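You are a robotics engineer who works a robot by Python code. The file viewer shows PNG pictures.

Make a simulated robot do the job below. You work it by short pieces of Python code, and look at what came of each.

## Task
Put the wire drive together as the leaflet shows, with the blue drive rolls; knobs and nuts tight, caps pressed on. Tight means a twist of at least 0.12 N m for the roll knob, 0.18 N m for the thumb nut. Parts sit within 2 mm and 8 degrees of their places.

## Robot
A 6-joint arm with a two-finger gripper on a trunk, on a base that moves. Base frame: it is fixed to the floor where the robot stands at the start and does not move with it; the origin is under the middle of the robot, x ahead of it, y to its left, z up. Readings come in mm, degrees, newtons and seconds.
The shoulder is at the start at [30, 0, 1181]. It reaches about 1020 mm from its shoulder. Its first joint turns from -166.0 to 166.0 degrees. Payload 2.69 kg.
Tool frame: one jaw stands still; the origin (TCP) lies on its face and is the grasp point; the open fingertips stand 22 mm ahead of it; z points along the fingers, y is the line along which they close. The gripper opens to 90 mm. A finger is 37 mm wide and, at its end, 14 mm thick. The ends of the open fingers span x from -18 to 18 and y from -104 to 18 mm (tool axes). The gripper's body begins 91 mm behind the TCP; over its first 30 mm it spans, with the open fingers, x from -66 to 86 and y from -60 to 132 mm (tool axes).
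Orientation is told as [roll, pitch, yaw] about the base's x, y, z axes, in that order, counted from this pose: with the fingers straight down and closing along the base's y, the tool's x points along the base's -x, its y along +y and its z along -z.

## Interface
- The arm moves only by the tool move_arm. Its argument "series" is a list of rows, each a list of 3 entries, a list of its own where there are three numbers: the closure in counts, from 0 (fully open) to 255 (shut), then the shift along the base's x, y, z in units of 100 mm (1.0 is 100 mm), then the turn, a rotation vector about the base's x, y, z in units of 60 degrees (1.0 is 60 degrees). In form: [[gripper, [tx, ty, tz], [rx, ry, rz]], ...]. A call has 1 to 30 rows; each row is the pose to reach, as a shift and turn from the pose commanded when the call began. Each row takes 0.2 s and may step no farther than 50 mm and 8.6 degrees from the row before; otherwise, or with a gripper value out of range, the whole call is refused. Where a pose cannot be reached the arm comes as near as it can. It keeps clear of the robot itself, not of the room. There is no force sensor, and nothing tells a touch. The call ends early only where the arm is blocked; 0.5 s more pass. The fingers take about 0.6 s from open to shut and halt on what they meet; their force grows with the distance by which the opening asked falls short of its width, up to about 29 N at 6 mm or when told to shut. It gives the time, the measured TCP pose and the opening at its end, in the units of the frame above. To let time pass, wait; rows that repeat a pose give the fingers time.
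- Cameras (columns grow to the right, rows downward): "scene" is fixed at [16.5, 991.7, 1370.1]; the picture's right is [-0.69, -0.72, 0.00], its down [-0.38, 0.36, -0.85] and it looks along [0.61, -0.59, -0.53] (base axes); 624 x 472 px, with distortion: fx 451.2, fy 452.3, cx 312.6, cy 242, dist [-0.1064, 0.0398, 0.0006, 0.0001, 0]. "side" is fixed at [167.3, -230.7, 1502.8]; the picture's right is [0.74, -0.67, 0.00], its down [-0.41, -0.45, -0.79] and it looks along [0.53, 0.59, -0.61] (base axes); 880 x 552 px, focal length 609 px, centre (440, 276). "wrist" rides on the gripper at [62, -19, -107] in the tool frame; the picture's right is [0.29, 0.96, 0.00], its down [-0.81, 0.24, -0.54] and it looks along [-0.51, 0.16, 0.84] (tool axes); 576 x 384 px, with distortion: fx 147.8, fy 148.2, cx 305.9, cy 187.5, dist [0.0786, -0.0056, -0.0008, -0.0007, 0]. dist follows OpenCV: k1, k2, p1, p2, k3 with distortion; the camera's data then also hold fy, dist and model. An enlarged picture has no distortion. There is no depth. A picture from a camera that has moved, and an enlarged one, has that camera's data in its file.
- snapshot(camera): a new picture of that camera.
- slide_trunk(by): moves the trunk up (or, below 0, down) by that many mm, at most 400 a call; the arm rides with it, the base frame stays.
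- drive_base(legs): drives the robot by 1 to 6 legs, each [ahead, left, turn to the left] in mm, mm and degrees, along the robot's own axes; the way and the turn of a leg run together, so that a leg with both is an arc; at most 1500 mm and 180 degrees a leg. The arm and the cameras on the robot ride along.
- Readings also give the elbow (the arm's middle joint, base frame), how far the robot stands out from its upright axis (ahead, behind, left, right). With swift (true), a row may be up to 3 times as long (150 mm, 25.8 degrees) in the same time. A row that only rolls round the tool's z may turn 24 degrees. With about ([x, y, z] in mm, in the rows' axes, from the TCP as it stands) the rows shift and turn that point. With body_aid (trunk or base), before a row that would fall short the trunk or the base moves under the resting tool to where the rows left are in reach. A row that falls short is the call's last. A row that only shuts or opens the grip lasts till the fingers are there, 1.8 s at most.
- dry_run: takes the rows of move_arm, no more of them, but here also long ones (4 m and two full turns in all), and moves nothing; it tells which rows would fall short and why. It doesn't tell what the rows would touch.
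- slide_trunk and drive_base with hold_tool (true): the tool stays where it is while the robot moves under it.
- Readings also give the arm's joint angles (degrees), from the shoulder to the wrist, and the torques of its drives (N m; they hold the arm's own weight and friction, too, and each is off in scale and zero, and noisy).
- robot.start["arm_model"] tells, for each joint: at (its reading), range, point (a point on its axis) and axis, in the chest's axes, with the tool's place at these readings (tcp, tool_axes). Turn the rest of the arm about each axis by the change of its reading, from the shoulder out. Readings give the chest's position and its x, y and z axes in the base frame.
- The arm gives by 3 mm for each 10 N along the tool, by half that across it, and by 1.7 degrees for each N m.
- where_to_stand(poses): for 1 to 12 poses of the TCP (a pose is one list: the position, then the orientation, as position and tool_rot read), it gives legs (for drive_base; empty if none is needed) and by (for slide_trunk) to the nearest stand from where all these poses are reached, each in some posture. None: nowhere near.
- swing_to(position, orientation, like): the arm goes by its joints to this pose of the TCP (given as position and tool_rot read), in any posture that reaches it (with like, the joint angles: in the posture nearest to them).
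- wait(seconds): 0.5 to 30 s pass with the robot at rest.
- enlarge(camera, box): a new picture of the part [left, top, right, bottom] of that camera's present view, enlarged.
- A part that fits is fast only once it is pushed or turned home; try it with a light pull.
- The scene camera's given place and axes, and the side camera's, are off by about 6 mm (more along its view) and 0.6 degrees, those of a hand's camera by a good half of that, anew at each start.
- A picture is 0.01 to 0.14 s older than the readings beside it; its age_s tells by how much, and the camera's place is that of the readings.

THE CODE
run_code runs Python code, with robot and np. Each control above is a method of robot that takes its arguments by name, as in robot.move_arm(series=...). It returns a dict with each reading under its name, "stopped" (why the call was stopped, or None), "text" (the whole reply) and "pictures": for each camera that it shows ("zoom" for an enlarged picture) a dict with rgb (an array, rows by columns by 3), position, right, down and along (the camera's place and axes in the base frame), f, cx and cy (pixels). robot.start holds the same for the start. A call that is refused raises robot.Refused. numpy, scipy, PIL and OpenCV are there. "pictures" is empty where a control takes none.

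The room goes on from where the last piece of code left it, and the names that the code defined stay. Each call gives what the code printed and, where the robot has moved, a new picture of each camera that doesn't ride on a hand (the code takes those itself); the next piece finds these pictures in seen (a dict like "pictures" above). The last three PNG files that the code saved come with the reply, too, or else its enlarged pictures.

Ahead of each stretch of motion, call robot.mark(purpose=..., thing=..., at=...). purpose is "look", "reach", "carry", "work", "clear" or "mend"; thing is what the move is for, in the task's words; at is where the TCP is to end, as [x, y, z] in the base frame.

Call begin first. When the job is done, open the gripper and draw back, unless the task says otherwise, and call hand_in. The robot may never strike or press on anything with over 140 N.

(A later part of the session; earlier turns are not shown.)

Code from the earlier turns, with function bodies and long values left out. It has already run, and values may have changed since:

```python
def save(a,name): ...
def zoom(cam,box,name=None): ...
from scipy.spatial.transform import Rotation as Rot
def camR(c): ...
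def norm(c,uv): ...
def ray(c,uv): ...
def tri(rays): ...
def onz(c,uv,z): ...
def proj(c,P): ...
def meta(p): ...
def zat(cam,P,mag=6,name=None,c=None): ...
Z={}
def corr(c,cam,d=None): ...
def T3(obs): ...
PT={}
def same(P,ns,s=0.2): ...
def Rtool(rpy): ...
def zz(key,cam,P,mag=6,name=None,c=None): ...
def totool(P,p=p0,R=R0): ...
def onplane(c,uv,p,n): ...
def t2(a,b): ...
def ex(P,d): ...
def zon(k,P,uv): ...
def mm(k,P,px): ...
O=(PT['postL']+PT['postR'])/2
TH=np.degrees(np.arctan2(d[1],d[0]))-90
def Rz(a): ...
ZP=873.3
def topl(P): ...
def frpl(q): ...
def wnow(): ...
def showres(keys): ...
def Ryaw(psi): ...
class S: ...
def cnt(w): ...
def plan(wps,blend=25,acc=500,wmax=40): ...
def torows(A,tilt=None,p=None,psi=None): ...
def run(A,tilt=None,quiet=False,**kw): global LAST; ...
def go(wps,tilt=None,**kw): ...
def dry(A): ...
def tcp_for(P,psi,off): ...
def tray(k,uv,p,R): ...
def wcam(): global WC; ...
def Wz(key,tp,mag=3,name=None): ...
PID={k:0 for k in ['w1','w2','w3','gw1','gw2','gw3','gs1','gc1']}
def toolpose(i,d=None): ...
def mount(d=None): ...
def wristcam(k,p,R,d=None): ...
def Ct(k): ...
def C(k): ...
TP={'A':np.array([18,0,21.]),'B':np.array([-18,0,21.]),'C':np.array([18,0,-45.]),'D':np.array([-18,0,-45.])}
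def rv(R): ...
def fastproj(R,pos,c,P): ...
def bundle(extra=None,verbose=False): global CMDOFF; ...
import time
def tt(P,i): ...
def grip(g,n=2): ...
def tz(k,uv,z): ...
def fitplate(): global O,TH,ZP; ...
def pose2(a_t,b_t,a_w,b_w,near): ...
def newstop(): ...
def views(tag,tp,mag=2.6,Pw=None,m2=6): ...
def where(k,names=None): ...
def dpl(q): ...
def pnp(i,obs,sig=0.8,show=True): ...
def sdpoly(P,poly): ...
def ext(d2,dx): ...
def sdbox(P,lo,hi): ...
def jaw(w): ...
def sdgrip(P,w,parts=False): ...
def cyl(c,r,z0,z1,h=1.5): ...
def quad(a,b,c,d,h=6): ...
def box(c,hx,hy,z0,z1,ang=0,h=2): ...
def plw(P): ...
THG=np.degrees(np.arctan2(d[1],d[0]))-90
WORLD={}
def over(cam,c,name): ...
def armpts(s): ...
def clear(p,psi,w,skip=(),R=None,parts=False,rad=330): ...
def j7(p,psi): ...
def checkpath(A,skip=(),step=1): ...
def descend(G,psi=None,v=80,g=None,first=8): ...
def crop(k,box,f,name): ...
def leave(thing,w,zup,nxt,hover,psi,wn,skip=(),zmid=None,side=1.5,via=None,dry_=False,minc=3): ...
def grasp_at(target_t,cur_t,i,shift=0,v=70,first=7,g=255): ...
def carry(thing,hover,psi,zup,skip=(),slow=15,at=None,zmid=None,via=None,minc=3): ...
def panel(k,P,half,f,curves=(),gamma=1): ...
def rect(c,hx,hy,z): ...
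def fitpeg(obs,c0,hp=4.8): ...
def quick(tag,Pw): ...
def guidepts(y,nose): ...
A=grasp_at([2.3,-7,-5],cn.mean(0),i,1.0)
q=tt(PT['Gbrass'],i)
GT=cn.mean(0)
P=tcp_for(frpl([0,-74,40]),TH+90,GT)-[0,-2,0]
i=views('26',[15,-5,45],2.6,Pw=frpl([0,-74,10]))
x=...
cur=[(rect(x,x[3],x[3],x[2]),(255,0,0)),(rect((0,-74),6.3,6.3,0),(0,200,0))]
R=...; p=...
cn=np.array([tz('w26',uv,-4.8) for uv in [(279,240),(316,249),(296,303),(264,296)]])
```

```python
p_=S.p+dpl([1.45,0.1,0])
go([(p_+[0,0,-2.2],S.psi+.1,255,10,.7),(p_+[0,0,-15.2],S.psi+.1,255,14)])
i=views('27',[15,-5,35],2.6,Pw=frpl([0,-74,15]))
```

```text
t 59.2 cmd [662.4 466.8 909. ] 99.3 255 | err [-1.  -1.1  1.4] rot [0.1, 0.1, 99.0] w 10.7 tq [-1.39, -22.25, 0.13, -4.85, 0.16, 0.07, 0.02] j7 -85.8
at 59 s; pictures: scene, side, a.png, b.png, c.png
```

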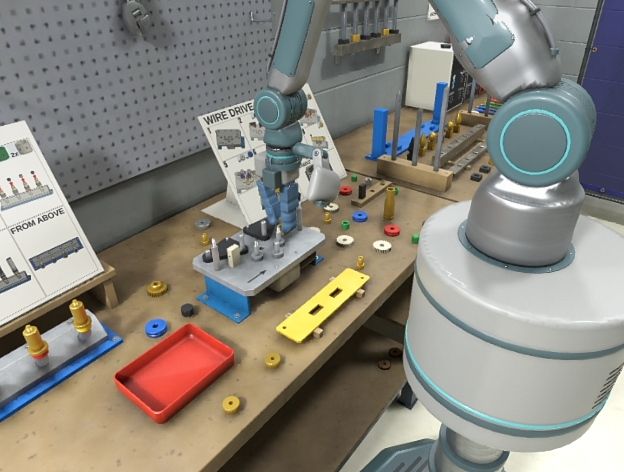

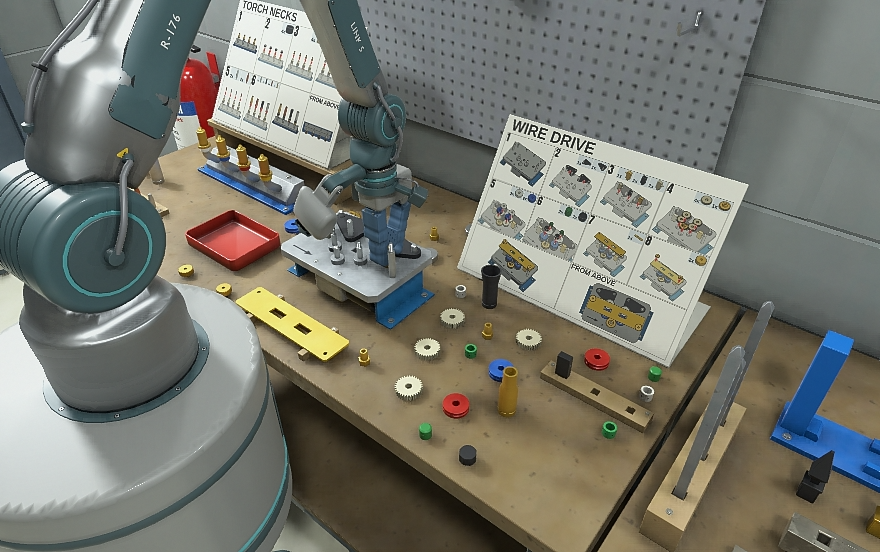

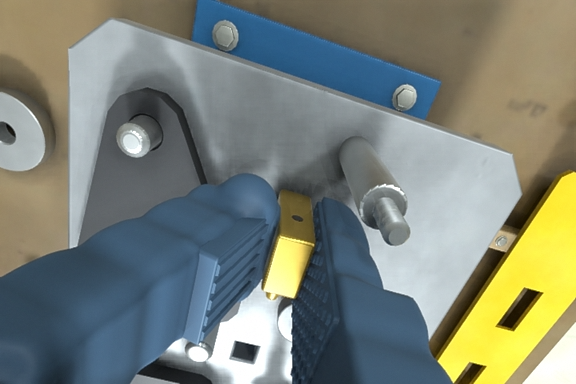

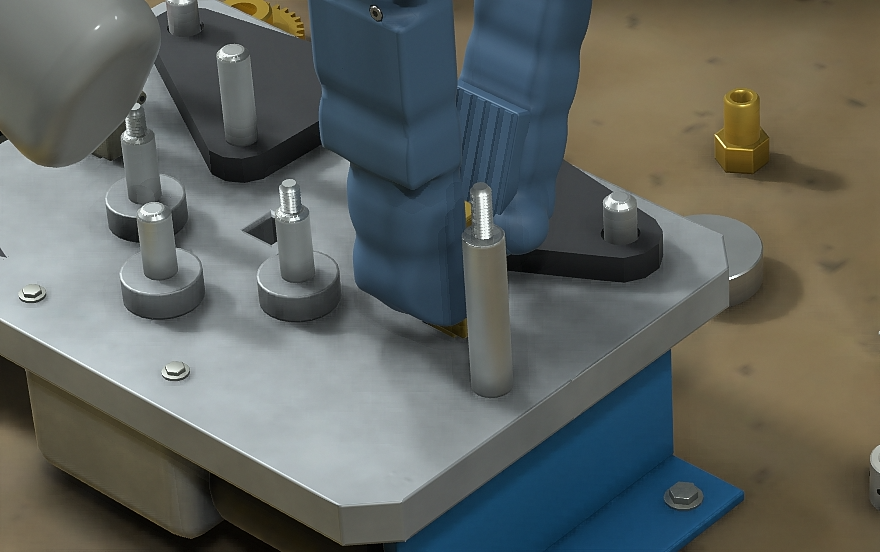

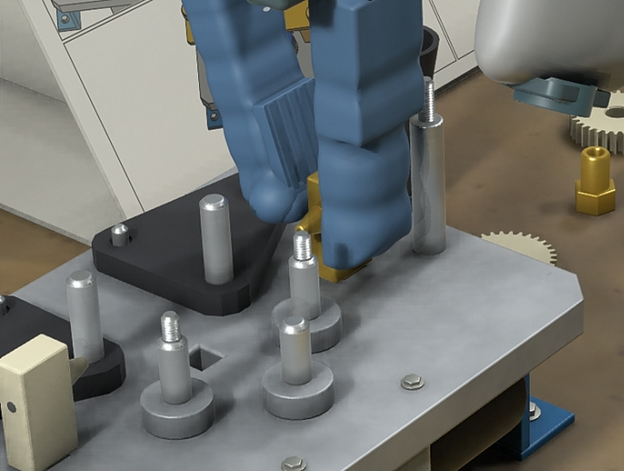

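```python
WORLD['gR']=guidepts(-74,1)
psi=THG+90+0.2
Hb=tcp_for(PT['Gblack']+[0,0,10],psi,[0,-9,22])-[0.5,-2,0]
leave('brass wire guide',20,995,'black wire guide',Hb,psi,26,['gR'],zmid=965,side=1.2)
i=views('28',[10,-5,35],3.2)
zz('t','side',frpl([0,-20,20]),6,'b.png')
```

```text
path 14 rows [(9.0, 'pins', 0, [662.0, 467.0, 913.0, 99.0]), (55.7, 'pins', 3, [662.0, 467.0, 913.0, 99.0])]
t 64.1 cmd [733.1 127.5 885.5] 99.3 181 | err [-2.  -0.5 -0.9] rot [0.2, -0.2, 99.1] w 25.8 tq [0.09, -27.51, 0.1, -7.68, 0.11, 0.09, -0.05] j7 -124.8
at 64 s; pictures: scene, side, a.png, c.png, b.png
```

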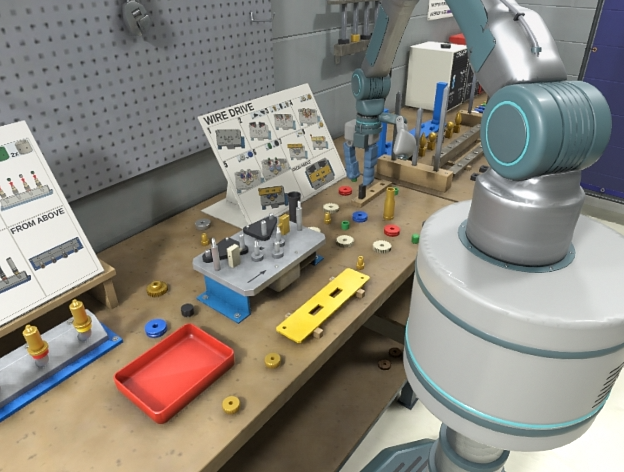

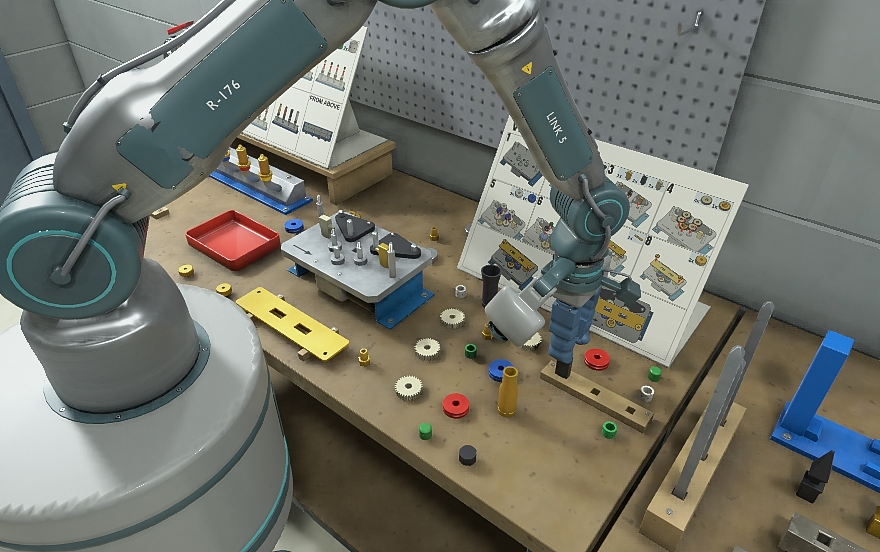

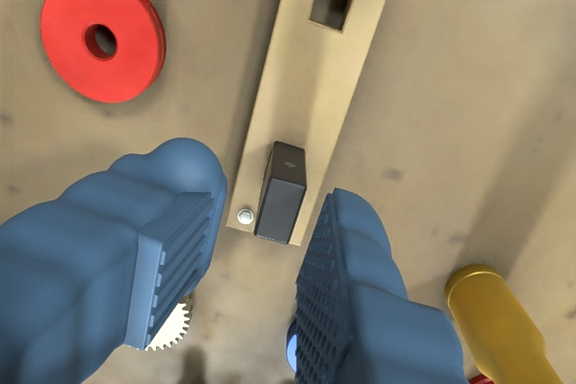

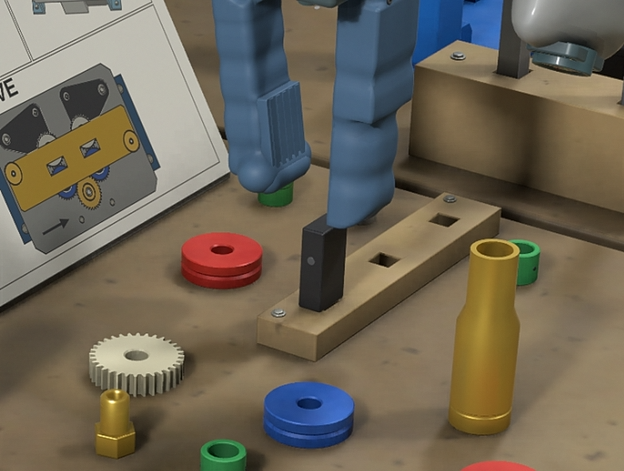

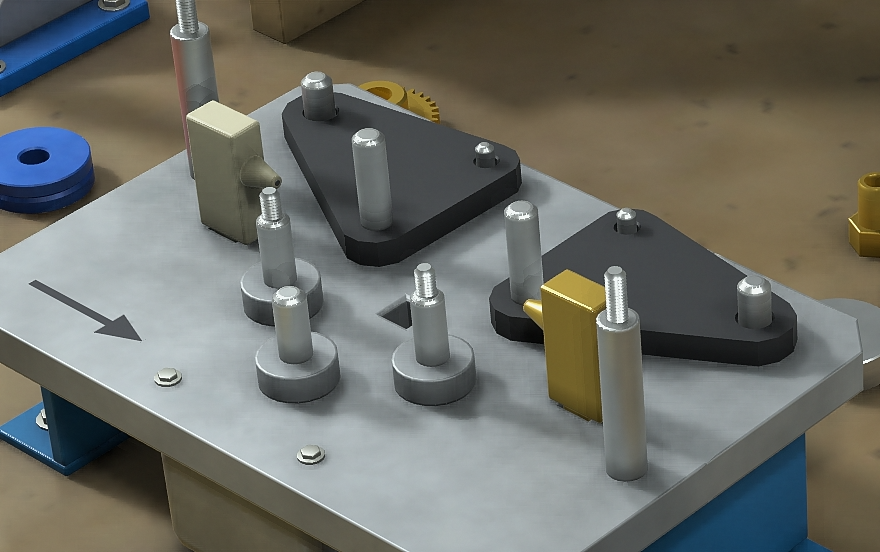

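```python
p,R=pnp(i,[('w28','redB',(100,42)),('w28','hscr',(245,216)),('c28','B',(329,226))])
q=tt(PT['Gblack'],i);print(q)
cn=np.array([tz('w28',uv,q[2]) for uv in [(272,177),(306,187),(288,243),(254,234)]]);print(cn.round(1),cn.mean(0))
A=grasp_at([0.7,-7.3,-4],cn.mean(0),i,0.7); print(A[-1]-np.r_[S.p,S.psi,S.g])
run(A)
i=views('29',[5,-5,15],4.5)
```

```text
pose-cmd [-1.68 -0.77 -1.45] [ 0.09  0.13 -0.11] res [-1.8 -0.7  0.3  0.7 -1.7 -1.9]
[  1.60933395 -11.02020282  30.52482841]
[[ 11.7 -15.7  30.5]
 [ 11.7  -5.1  30.5]
 [ -7.9  -4.9  30.5]
 [ -8.  -16.2  30.5]] [  1.89331468 -10.47400582  30.52482841]
[  4.01573714  -0.55297039 -34.52482841   0.          74.        ]
t 66.0 cmd [737.1 127.  851. ] 99.3 255 | err [-0.4 -2.9 -1.5] rot [0.3, -0.3, 99.1] w 10.7 tq [-0.34, -28.16, 0.26, -7.17, 0.01, 0.02, -0.01] j7 -124.7
at 66 s; pictures: scene, side, a.png, b.png, c.png
```

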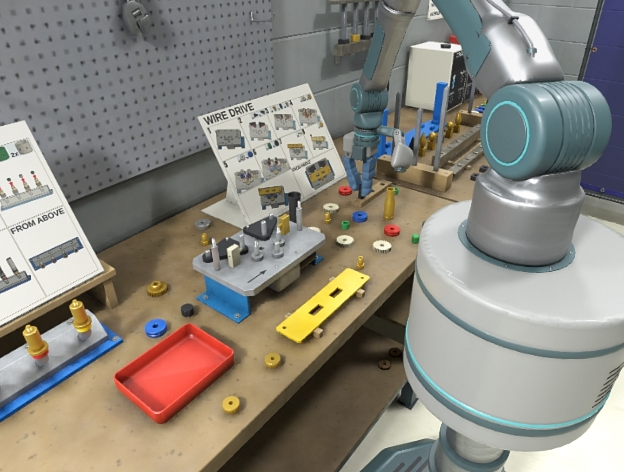

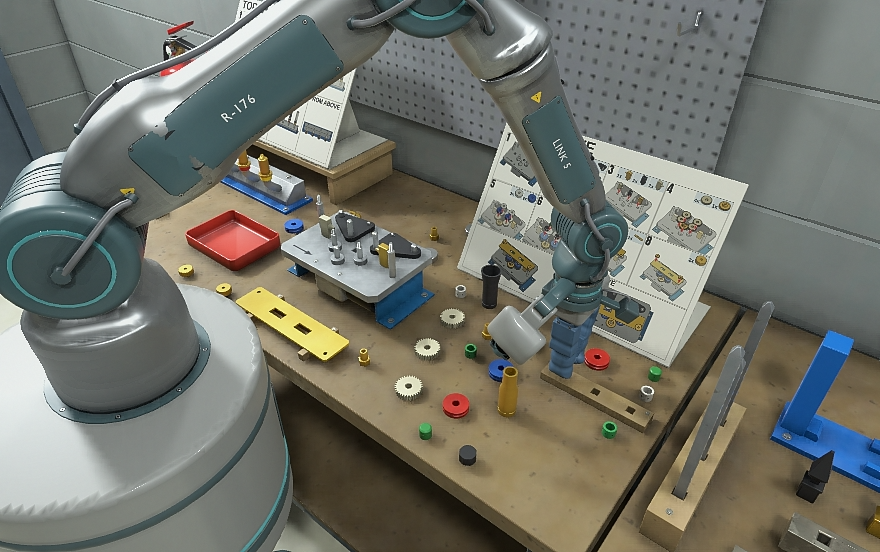

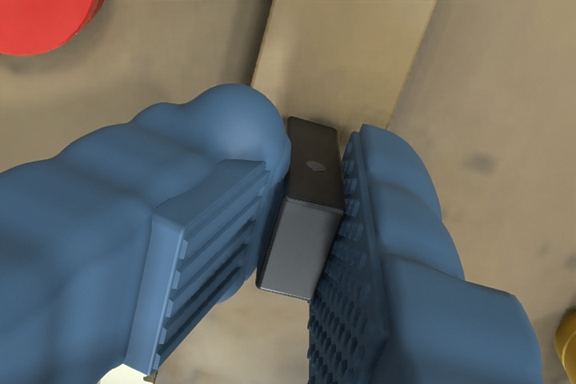

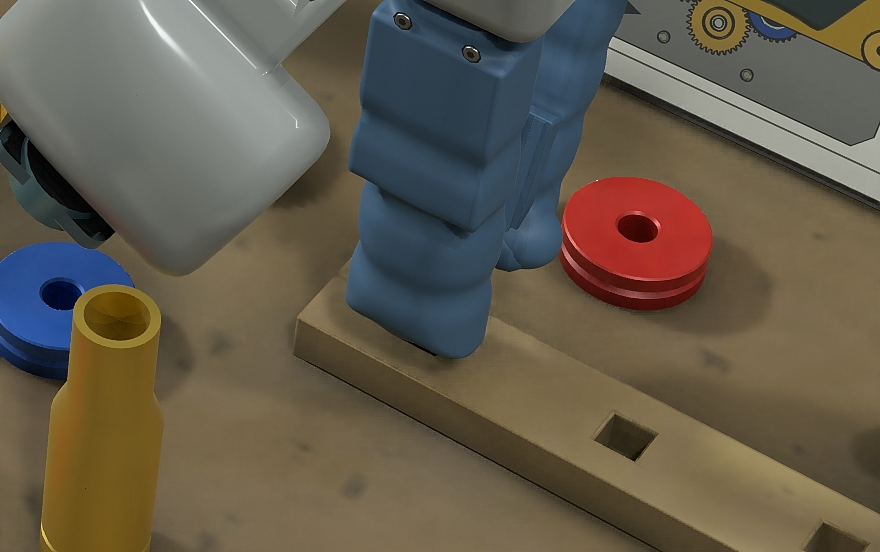

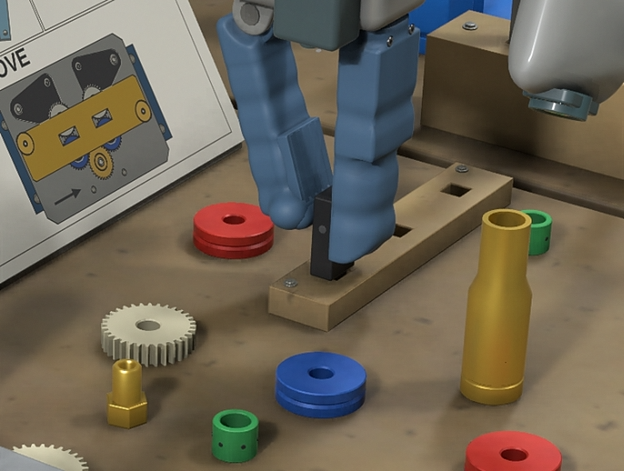

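```python
cn=np.array([tz('w29',uv,-3.5) for uv in [(284,196),(344,211),(310,301),(255,289)]]);print(cn.round(1),cn.mean(0));GT=cn.mean(0)
P=tcp_for(frpl([0,0,40]),TH+90,GT)-[-1,-2.2,-.3]
WORLD.pop('Gblack')
carry('black wire guide',P+[0,0,14.5],TH+90.1,1010,at=P,minc=2.0)
i=views('30',[15,-5,45],2.6,Pw=frpl([0,0,10]))
```

```text
[[  9.  -11.8  -3.5]
 [  9.3  -0.8  -3.5]
 [-11.   -0.9  -3.5]
 [-11.4 -11.7  -3.5]] [-1.01864113 -6.29994135 -3.5       ]
path 19 rows [(7.9, 'pins', 0, [651.0, 537.0, 926.0, 99.0]), (44.2, 'noz', 1, [737.0, 127.0, 854.0, 99.0])]
t 70.9 cmd [650.8 537.3 926.3] 99.3 255 | err [-0.6 -1.8 -1.4] rot [0.3, -0.2, 99.1] w 10.7 tq [-0.31, -21.58, 0.18, -5.76, -0.06, -0.02, 0.04] j7 -77.9
at 71 s; pictures: scene, side, a.png, b.png, c.png
```

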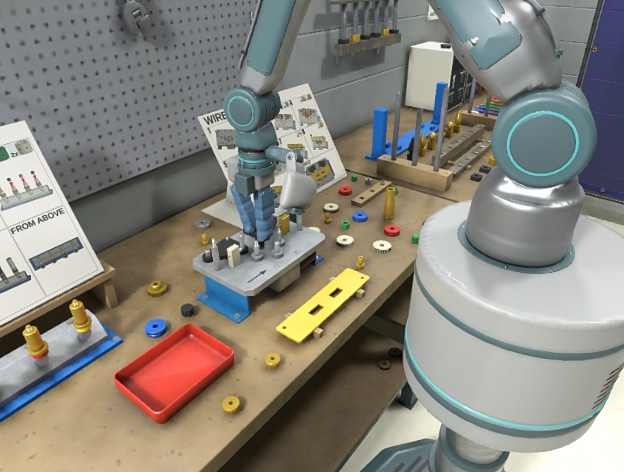

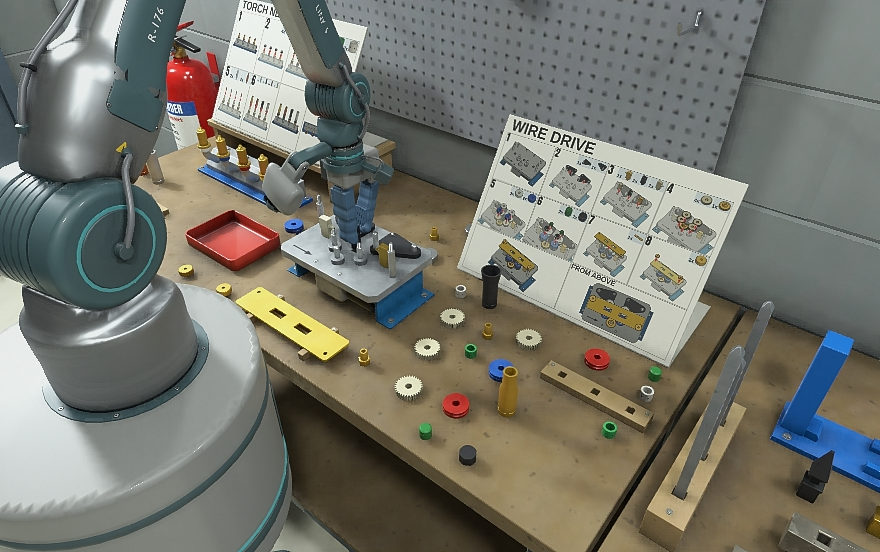

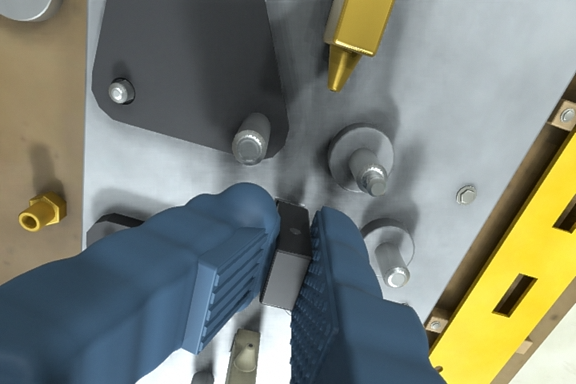

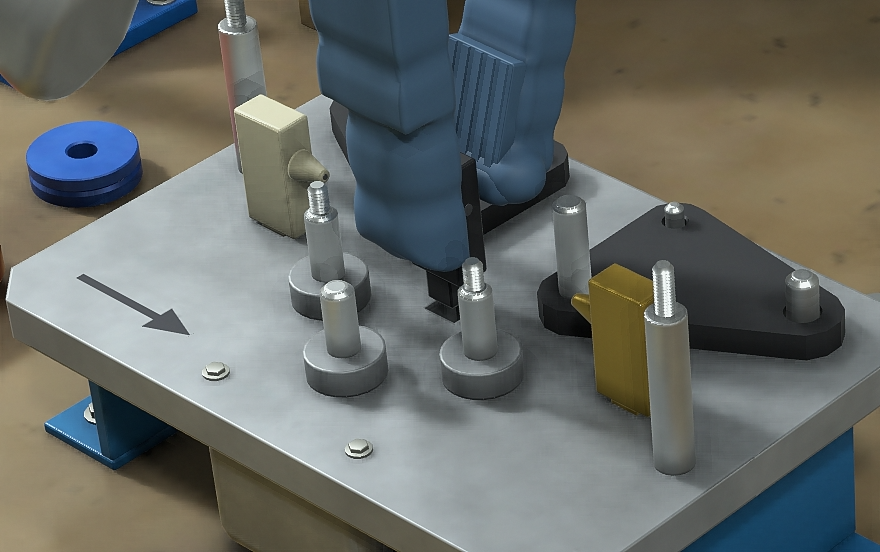

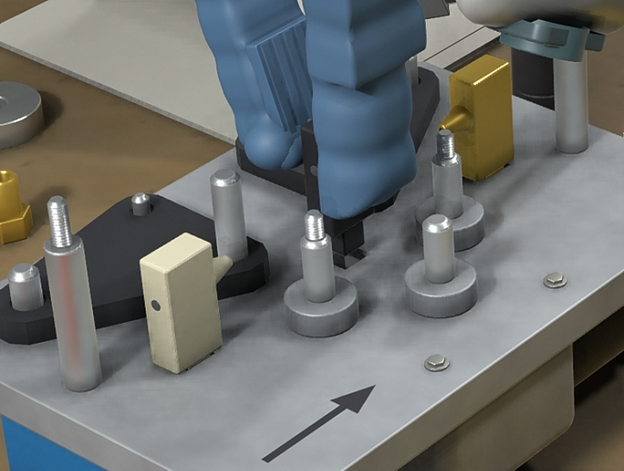

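```python
p,R=pnp(i,[('w30','shR',(378,188)),('w30','shM',(398,280)),('w30','smR',(116,92)),('w30','scr2',(466.5,195.5)),('w30','bs1',(436,326)),('w30','bs2',(568,116)),('w30','hex1',(30,222))])
cn=np.array([tz('w30',uv,-3.5) for uv in [(275,248),(311,257),(291,311),(261,303)]]);print(cn.mean(0))
x=topl(p+R@(GT+[0,0,49]));print(x.round(2))
cur=[(rect(x,4.9,4.9,x[2]),(255,0,0)),(rect((0,0),6.3,6.3,0),(0,200,0))]
save(np.hstack([panel(k,frpl([0,0,5]),50,5,cur,.55) for k in ('s30','c30')]),'a.png')
PT['pinR']=T3(dict(s30=(568,201),c27=(213,200),w30=(248,148)))[0];PT['pinL']=T3(dict(s27=(232,50),c30=(225,175)))[0];print(topl(PT['pinR']),topl(PT['pinL']))
```

```text
pose-cmd [-0.65 -2.39  0.08] [-0.01 -0.04 -0.32] res [  -0.7    0.5   -0.5   -2.7    5.7    4.2    0.3    0.7    1.4   -0.4
    0.3    0.  -181.7 -210.2]
[-0.86934392 -6.32623341 -3.5       ]
[ 0.35 -0.28  5.89]
[ 20.4375833  -31.79760499  39.8856201 ] [20.02050031 31.90931725 40.19156294]
at 71 s; pictures: a.png
```

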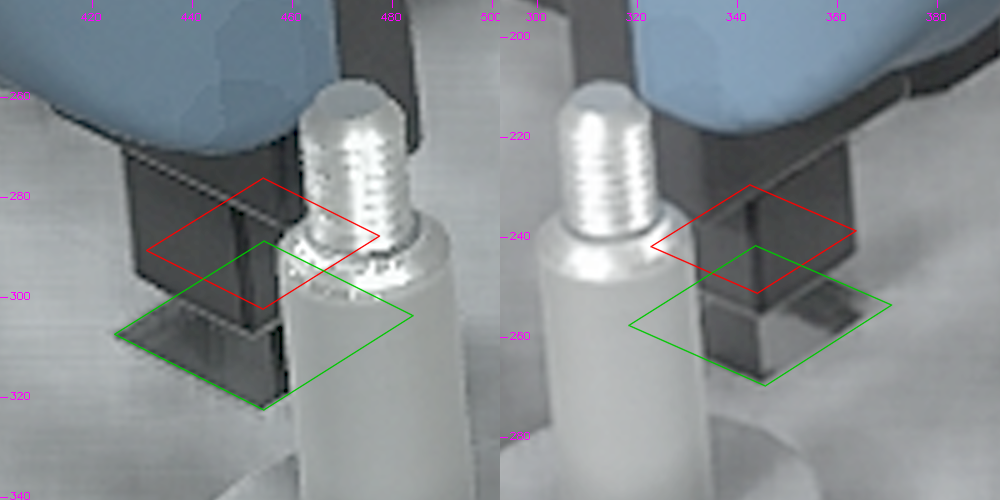

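```python
x=fitpeg([('s30',(-1,-1),(452,307.3)),('s30',(-1,1),(429,295)),('c30',(-1,1),(344,255.3)),('c30',(-1,-1),(364,243))],(0,0))
p,R=pnp(i,[('w30','shR',(378,188)),('w30','shM',(398,280)),('w30','smR',(116,92)),('w30','scr2',(466.5,195.5)),('w30','bs1',(436,326)),('w30','bs2',(568,116))])
print(topl(p+R@(GT+[0,0,49])).round(2))
assert abs(x[0])<1.2 and abs(x[1])<1.2
p_=S.p+dpl([-x[0]*.7,-x[1]*.7,0])
go([(p_+[0,0,-2],S.psi+.15,255,10,.7),(p_+[0,0,-x[2]-10.3],S.psi+.15,255,14)])
i=views('31',[15,-5,35],2.6,Pw=frpl([0,0,15]))
```

```text
peg [-0.12  0.15  4.42  4.91] [ 0.4 -0.7  0.  -0.2  0.4  0.6  0.2  0.3]
pose-cmd [-1.5  -1.79 -2.11] [ 0.02  0.3  -0.05] res [-0.5  0.1 -0.7 -1.9  0.4  0.8  0.7  0.5 -0.  -0.1  0.8 -0.7]
[-0.66  0.54  3.66]
t 72.4 cmd [650.9 537.2 911.6] 99.4 255 | err [-0.6 -1.3 -0.9] rot [0.3, -0.2, 99.1] w 10.7 tq [-0.32, -22.67, 0.1, -5.83, 0.05, 0.08, -0.04] j7 -77.9
at 72 s; pictures: scene, side, a.png, b.png, c.png
```

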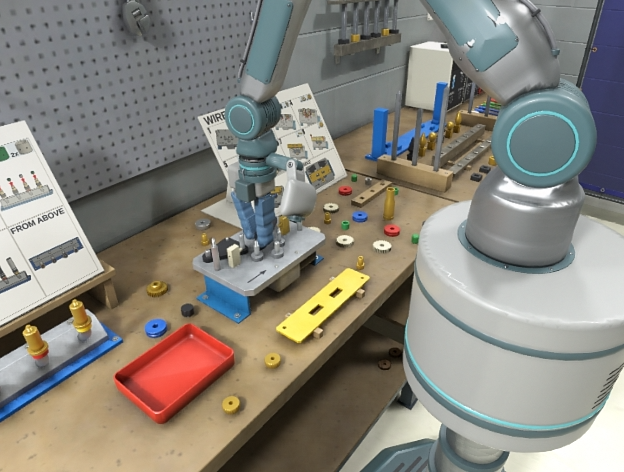

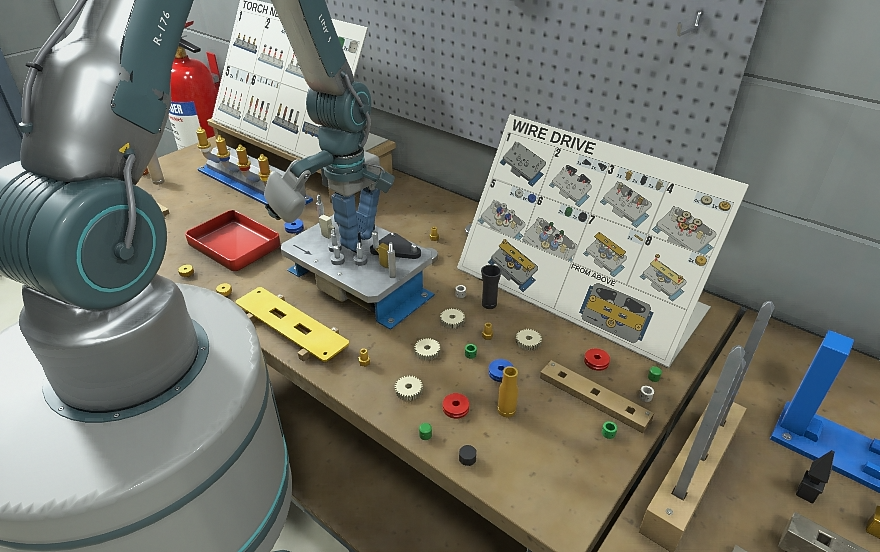

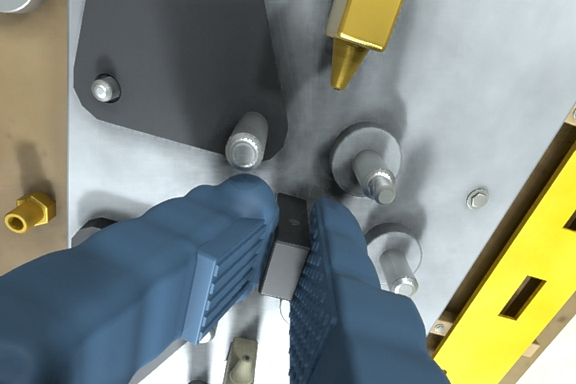

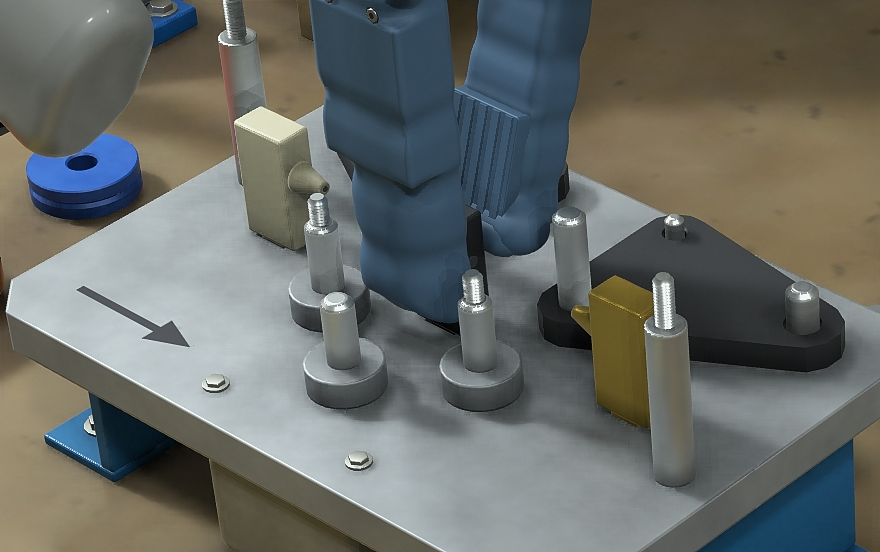

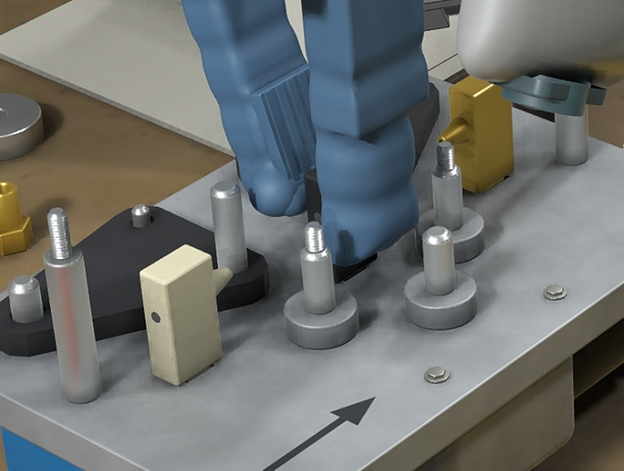

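```python
cur=[(rect((0,0),5.8,10,0),(255,0,0)),(rect((0,0),5.8,10,40),(255,0,0))]
save(np.hstack([panel(k,frpl([0,0,18]),80,3.2,cur,.6) for k in ('s31','c31')]),'a.png')
WORLD['gM']=guidepts(0,0)
SITE={'dL':(-20,32),'dR':(-20,-32),'pL':(20,32),'pR':(20,-32),'M':(-44,0)}
def localpts(c,extra=(),skipown=True):
    P=np.vstack([WORLD[n] for n in WORLD if n in ('pins','armL','armR','gL','gR','gM') or n.startswith('on_')]+list(extra)); Q=(P-[O[0],O[1],ZP])@Rz(TH)
    d=np.linalg.norm(Q[:,:2]-c,axis=1); return Q[(d<85)&(Q[:,2]>7)]
def lowest(Q,c,rel,xo,r_,zb,ws,zfin,marg=1.5,tilt=0):
    """lowest height of the part's bottom (tool z = zb) with the fingers clear"""
    R=Ryaw(rel)@Rot.from_euler('x',tilt,degrees=True).as_matrix(); t0=np.array([c[0],c[1],0.])-R@[xo,-r_,zb]
    def ok(z):
        T=(Q-t0-[0,0,z])@R; m=(np.abs(T[:,0])<26)&(T[:,2]<25)&(T[:,1]<32)
        return (not m.any()) or all(sdgrip(T[m],w,True)[:3].min()>marg for w in ws)
    if ok(zfin): return zfin
    lo,hi=zfin,45
    for _ in range(6):
        mid=(lo+hi)/2
        if ok(mid): hi=mid
        else: lo=mid
    return hi
def search(site,r_,zb,ws,zfin,extra=(),xos=(-8,-4,0,4,8),step=10,top=8,**kw):
    c=np.array(SITE[site],float);Q=localpts(c,extra);out=[]
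    for rel in range(-160,190,step):
        for xo in xos: out.append((round(lowest(Q,c,rel,xo,r_,zb,ws,zfin,**kw),1),abs(xo),rel,xo))
    out.sort(); print(site,[(a,c_,d) for a,b,c_,d in out[:top]]); return out
t0=time.time()
for s_ in ['dL','dR','pL','pR']: o=search(s_,21.3,22.7,(42.6,47),8.6,top=14)
print(time.time()-t0)
```

```text
dL [(30.8, 0, -8), (31.9, 180, 8), (35.9, 130, -4), (35.9, 10, -8), (35.9, 170, 8), (36.5, 80, 0), (36.5, 90, 0), (36.5, 100, 0), (36.5, 120, 0), (36.5, 130, 0), (36.5, 140, 0), (36.5, 150, 0), (36.5, 160, 0), (36.5, 10, -4)]
dR [(30.8, 180, 8), (31.9, 0, -8), (35.9, 50, 4), (35.9, 10, -8), (35.9, 170, 8), (36.5, 20, 0), (36.5, 30, 0), (36.5, 40, 0), (36.5, 50, 0), (36.5, 60, 0), (36.5, 80, 0), (36.5, 90, 0), (36.5, 100, 0), (36.5, 10, -4)]
pL [(30.8, 0, 8), (30.8, 180, -8), (35.9, -120, 0), (35.9, 90, 0), (35.9, -130, 4), (35.9, -110, -4), (35.9, 90, 4), (35.9, -10, 8), (35.9, 90, 8), (36.5, -160, 0), (36.5, -150, 0), (36.5, -140, 0), (36.5, -130, 0), (36.5, -110, 0)]
pR [(30.8, 0, 8), (30.8, 180, -8), (35.9, -60, 0), (35.9, 90, 0), (35.9, -70, 4), (35.9, -50, -4), (35.9, 90, -4), (35.9, -10, 8), (35.9, 90, -8), (36.5, -100, 0), (36.5, -90, 0), (36.5, -80, 0), (36.5, -70, 0), (36.5, -50, 0)]
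8.675367832183838
at 72 s; pictures: a.png
```

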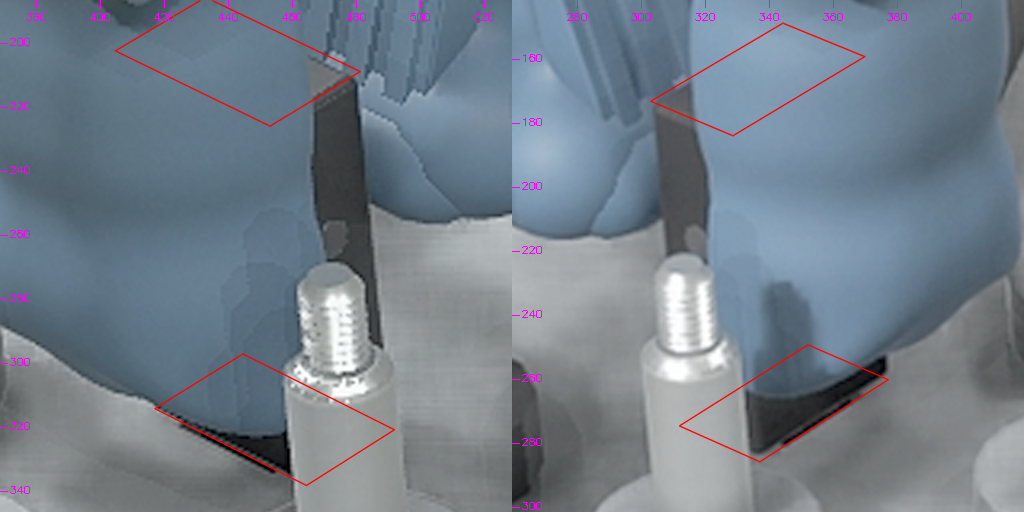

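```python
for s_,sg in [('dL',-1),('dR',-1),('pL',1),('pR',1)]:
    c=np.array(SITE[s_],float);Q=localpts(c)
    print(s_)
    for xo in (5,6,7,8,9,10): print(xo,[round(lowest(Q,c,rel,sg*xo,21.3,22.7,(42.6,46),8.6,1.0),1) for rel in (-9,-6,-3,0,3,6,9)])
for n in ['g1','g2','g3','g4']:
    print(n,PT[n].round(1),[(psi,)+tuple(x[0] for x in clear(tcp_for(PT[n],psi,[-7,-23,12.3]),psi,52,[n])) for psi in range(-90,121,30)])
```

```text
dL
5 [39.3, 39.9, 40.5, 40.5, 34.8, 35.3, 35.9]
6 [39.3, 39.9, 40.5, 32.5, 34.2, 35.3, 35.9]
7 [39.3, 39.9, 37.6, 31.4, 33.1, 34.8, 35.3]
8 [39.3, 39.9, 26.8, 29.6, 32.5, 33.6, 34.8]
9 [39.3, 34.8, 26.8, 26.8, 30.8, 33.1, 34.2]
10 [38.7, 26.8, 26.8, 26.8, 29.1, 31.9, 33.6]
dR
5 [40.5, 40.5, 40.5, 40.5, 34.8, 35.3, 35.9]
6 [40.5, 40.5, 40.5, 32.5, 34.2, 35.3, 35.9]
7 [40.5, 40.5, 38.2, 31.4, 33.1, 34.8, 35.3]
8 [40.5, 40.5, 31.4, 31.4, 32.5, 33.6, 34.8]
9 [40.5, 33.6, 31.4, 31.4, 31.4, 33.1, 34.2]
10 [39.9, 31.4, 31.4, 31.4, 31.4, 31.9, 33.6]
pL
5 [35.9, 35.3, 34.8, 40.5, 40.5, 39.9, 39.3]
6 [35.9, 35.3, 34.2, 32.5, 40.5, 39.9, 39.3]
7 [35.3, 34.8, 33.1, 31.4, 37.6, 39.9, 39.3]
8 [34.8, 33.6, 32.5, 29.6, 9.2, 39.9, 39.3]
9 [34.2, 33.1, 30.8, 26.8, 9.2, 34.8, 39.3]
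10 [33.6, 31.9, 29.1, 9.2, 9.2, 9.2, 38.7]
pR
5 [35.9, 35.3, 34.8, 40.5, 40.5, 40.5, 40.5]
6 [35.9, 35.3, 34.2, 32.5, 40.5, 40.5, 40.5]
7 [35.3, 34.8, 33.1, 31.4, 38.2, 40.5, 40.5]
8 [34.8, 33.6, 32.5, 29.6, 8.6, 40.5, 40.5]
9 [34.2, 33.1, 30.8, 27.4, 8.6, 33.6, 40.5]
10 [33.6, 31.9, 29.1, 8.6, 8.6, 8.6, 39.9]
g1 [554.7 270.3 809.9] [(-90, 17.3, 46.9), (-60, 24.3, 49.9), (-30, 21.1, 11.9), (0, 9.7, 19.1), (30, 7.7, 41.5), (60, 7.9, -6.8), (90, 20.4, -16.6), (120, 13.2, 12.2)]
g2 [630.4 314.4 810. ] [(-90, 18.7, 12.5), (-60, 13.3, 21.3), (-30, 11.8, -2.3), (0, 45.4, -20.8), (30, 6.0, 19.2), (60, 4.7, 26.9), (90, 13.4, 49.4), (120, 11.8, 54.3)]
g3 [712.3 342.4 810. ] [(-90, 12.7, 6.9), (-60, 11.8, 0.4), (-30, 14.6, 15.7), (0, 3.1, -2.3), (30, 0.1, -20.8), (60, 9.7, 9.0), (90, 4.6, 19.2), (120, 7.3, 35.5)]
g4 [770.3 219.3 809.9] [(-90, 12.8, -17.4), (-60, 10.5, -19.9), (-30, 10.0, -4.5), (0, 8.0, 21.2), (30, 14.0, 22.9), (60, 14.2, 52.1), (90, 23.8, 43.9), (120, 18.9, 12.0)]
at 72 s; pictures: none, as the robot has not moved
```

```python
for n in ['g2','g3']:
    print(n,[(psi,)+tuple(x[0] for x in clear(tcp_for(PT[n],psi,[-7,-23,12.3]),psi,50,[n])) for psi in range(-50,131,10)])
```

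```text
g2 [(-50, 13.2, 19.0), (-40, 11.3, -2.3), (-30, 12.0, -2.3), (-20, 16.3, -12.7), (-10, 20.3, -20.8), (0, 47.0, -20.8), (10, 19.3, -9.1), (20, 11.2, 1.6), (30, 6.4, 19.2), (40, 6.5, 19.2), (50, 6.2, 19.2), (60, 4.9, 26.9), (70, 4.4, 42.7), (80, 9.6, 52.6), (90, 13.9, 49.4), (100, 12.7, 61.0), (110, 13.2, 58.7), (120, 12.2, 54.3), (130, 10.7, 51.3)]
g3 [(-50, 10.6, -0.6), (-40, 11.6, -0.7), (-30, 14.7, 15.7), (-20, 14.2, 3.7), (-10, 10.2, -2.3), (0, 4.6, -2.3), (10, 5.0, -8.7), (20, 4.5, -20.8), (30, 2.0, -20.8), (40, 2.0, -20.0), (50, 9.9, -4.2), (60, 11.0, 9.0), (70, 6.8, 19.2), (80, 7.2, 19.2), (90, 6.6, 19.2), (100, 3.7, 27.6), (110, 3.5, 37.0), (120, 8.0, 35.5), (130, 8.0, 35.3)]
at 72 s; pictures: none, as the robot has not moved
```

```python
robot.mark(purpose='work',thing='black wire guide',at=(S.p-[0,0,1.5]).round(0).tolist())
go([(S.p-[0,0,1.5],S.psi,255,10)])
Hg=tcp_for(PT['g2']+[0,0,10],92,[-7,-23.5,22])-[-1,-1.5,-1]
leave('black wire guide',18,995,'first white gear',Hg,92,52,['gM'],zmid=985,side=1.2,minc=2)
i=views('32',[0,-22,35],3.2)
zz('t','side',frpl([0,-20,20]),6,'c.png')
```

```text
t 72.8 cmd [650.9 537.2 910.1] 99.4 255 | err [-0.6 -1.3  0.6] rot [0.2, -0.3, 99.1] w 10.7 tq [0.6, -19.94, 0.18, -4.44, 0.01, 0.12, -0.02] j7 -78.1
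path 13 rows [(3.8, 'armL', 2, [650.0, 537.0, 919.0, 99.0]), (58.3, 'pins', 3, [650.0, 537.0, 915.0, 99.0])]
t 77.4 cmd [608.2 308.1 843. ] 92.0 108 | err [-1.6 -3.5 -1.3] rot [0.1, 0.0, 92.1] w 51.6 tq [-0.72, -20.88, 0.04, -2.99, 0.14, 0.03, 0.03] j7 -102.2
at 77 s; pictures: scene, side, a.png, b.png, c.png
```

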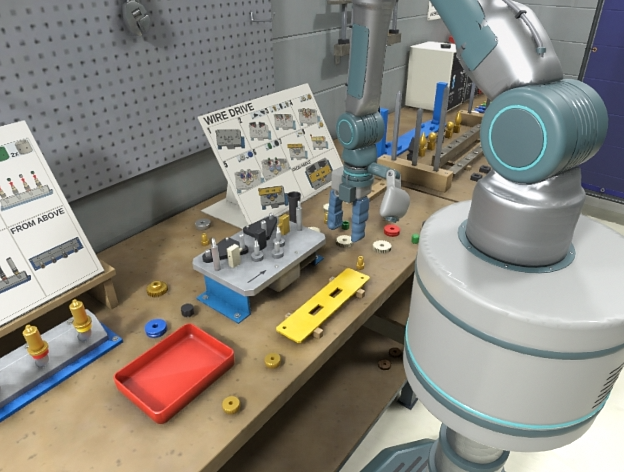

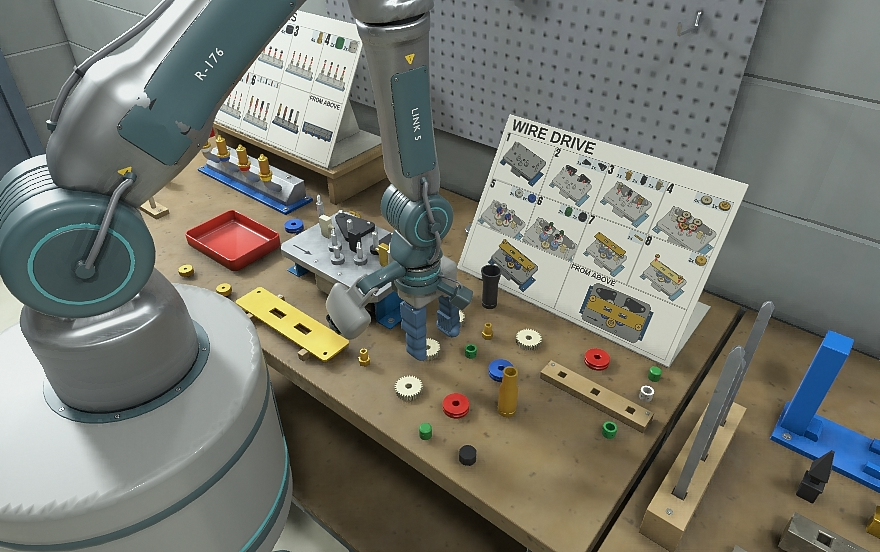

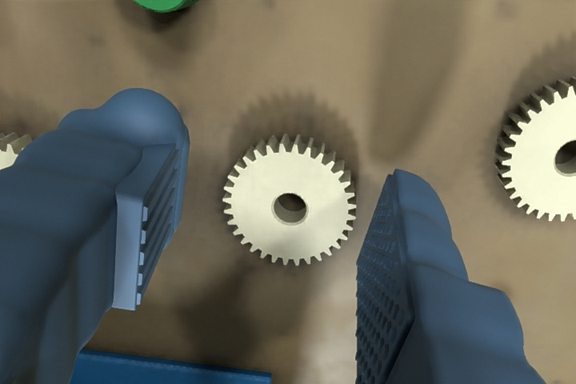

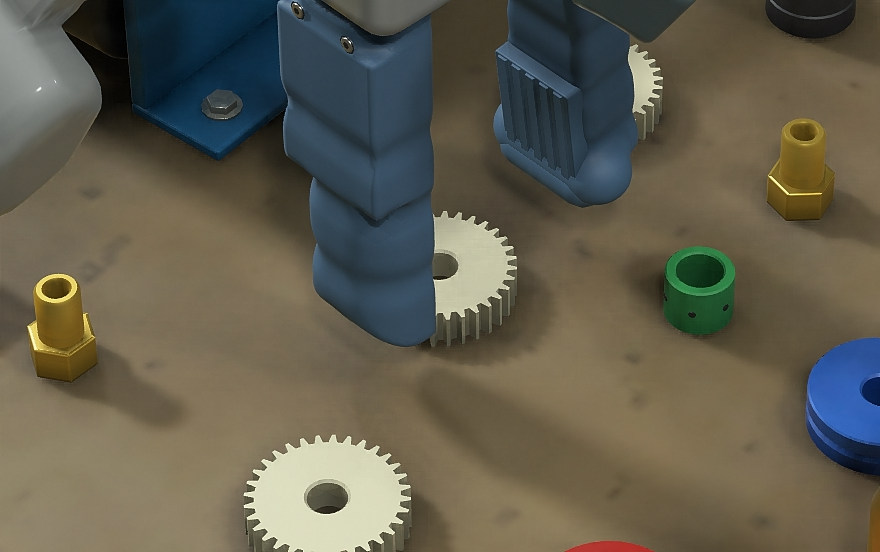

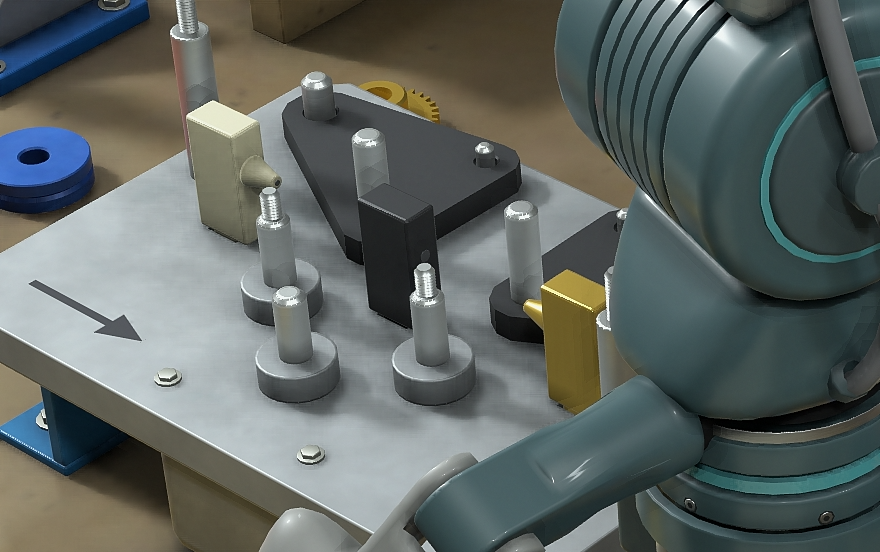

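```python
def trayi(k,uv): return tray(k,uv,*toolpose(PID[k]))
i29=PID['s29'];pnp(i29,[('c29','B',(332,261))],show=False)
for n,o in {'S1':dict(gc1=(281,44),gc4=(496,211),gc2=(337,172)),'S2':dict(gc1=(336,49),gc4=(527,215),gc2=(362,174))}.items():
    o2={'S1':dict(s32=(297,10),s29=(402,21),c29=(389,41)),'S2':dict(s32=(347,44),s29=(471,54),c29=(411,29),s31=(373,15),s27=(376,13))}[n]
    a=tri([trayi(k,uv) for k,uv in {**o,**o2}.items()]);print(n,a[0].round(1),np.round(a[1],1));TP[n]=a[0]
from scipy.ndimage import map_coordinates
def samp(k,c,P):
    uv=proj(c,P); g=Z[k]['rgb'].astype(float).mean(2); return map_coordinates(g,[uv[:,1],uv[:,0]],order=1,mode='nearest')
def gearfit(k,c,c0,N=None,rr=(19.6,20.2,20.8),ang=(0,360),span=1.5,ex=np.array([1.,0,0]),ey=np.array([0,1.,0])):
    a=np.radians(np.arange(ang[0],ang[1],.75)); 
    def F(d,N):
        I=sum(samp(k,c,c0+ex*d[0]+ey*d[1]+r_*(np.cos(a)[:,None]*ex+np.sin(a)[:,None]*ey)) for r_ in rr)/len(rr)
        from scipy.ndimage import uniform_filter1d
        I=I-uniform_filter1d(I,int(round(360/N/.75)),mode='nearest'); return (I*np.exp(1j*N*a)).mean()
    if N is None: return {n:round(abs(F((0,0),n)),1) for n in range(28,38)}
    from scipy.optimize import minimize
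    if span>0:
        g=max(((abs(F((x,y),N)),x,y) for x in np.arange(-span,span+.01,.5) for y in np.arange(-span,span+.01,.5)))
        d=minimize(lambda d:-abs(F(d,N)),g[1:],method='Nelder-Mead',options=dict(xatol=.02,fatol=.01,initial_simplex=np.array(g[1:])+[[0,0],[.3,0],[0,.3]])).x
    else: d=np.zeros(2)
    f=F(d,N); return c0+ex*d[0]+ey*d[1],np.degrees(np.angle(f))/N,abs(f)
p,R=pnp(i,[('w32','g2',(290,208)),('s32','S1',(297,10)),('s32','S2',(347,44))])
q=tt(PT['g2'],i);print(q,tz('w32',(290,208),q[2]))
print(gearfit('w32',Ct('w32'),tz('w32',(290,208),q[2])))
print(gearfit('w32',Ct('w32'),tz('w32',(290,208),q[2]),32))
for uv in [(223,197),(356,205),(292,265),(288,135)]: print(np.linalg.norm(tz('w32',uv,q[2])-tz('w32',(290,208),q[2])).round(2))
```

```text
S1 [ -9.6  20.3 -84.8] [0.5 0.5 1.  0.7 0.6 1.2]
S2 [  8.8  20.7 -84.7] [0.6 0.3 0.1 0.2 0.9 1.3 1.  1.5]
pose-cmd [-1.6  -3.09 -1.88] [0.05 0.08 0.21] res [-0.2  0.8  0.2 -1.5 -0.7  0.4]
[ -8.44830045 -24.22651607  31.09653918] [ -8.17688831 -24.23688017  31.09653918]
{28: np.float64(0.2), 29: np.float64(1.2), 30: np.float64(3.3), 31: np.float64(6.3), 32: np.float64(33.6), 33: np.float64(6.8), 34: np.float64(1.4), 35: np.float64(0.8), 36: np.float64(0.5), 37: np.float64(0.3)}
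(array([ -8.38948521, -24.367796  ,  31.09653918]), np.float64(3.0663553900965677), np.float64(35.722624553431885))
21.06
20.98
21.29
23.32
at 77 s; pictures: none, as the robot has not moved
```

```python
cur=np.array([-8.35,-24.33,31.1])
G=S.p+Ryaw(S.psi)@(cur-[-7,-22.8,11.4])
run(descend(G,v=50,first=6))
i=views('33',[0,-22,15],4)
```

```text
t 78.5 cmd [609.7 309.5 823.3] 92.0 108 | err [-0.7 -2.7 -0.2] rot [0.1, 0.0, 92.1] w 51.6 tq [-0.16, -22.45, 0.09, -2.03, 0.06, -0.05, -0.02] j7 -101.9
at 79 s; pictures: scene, side, a.png, b.png, c.png
```

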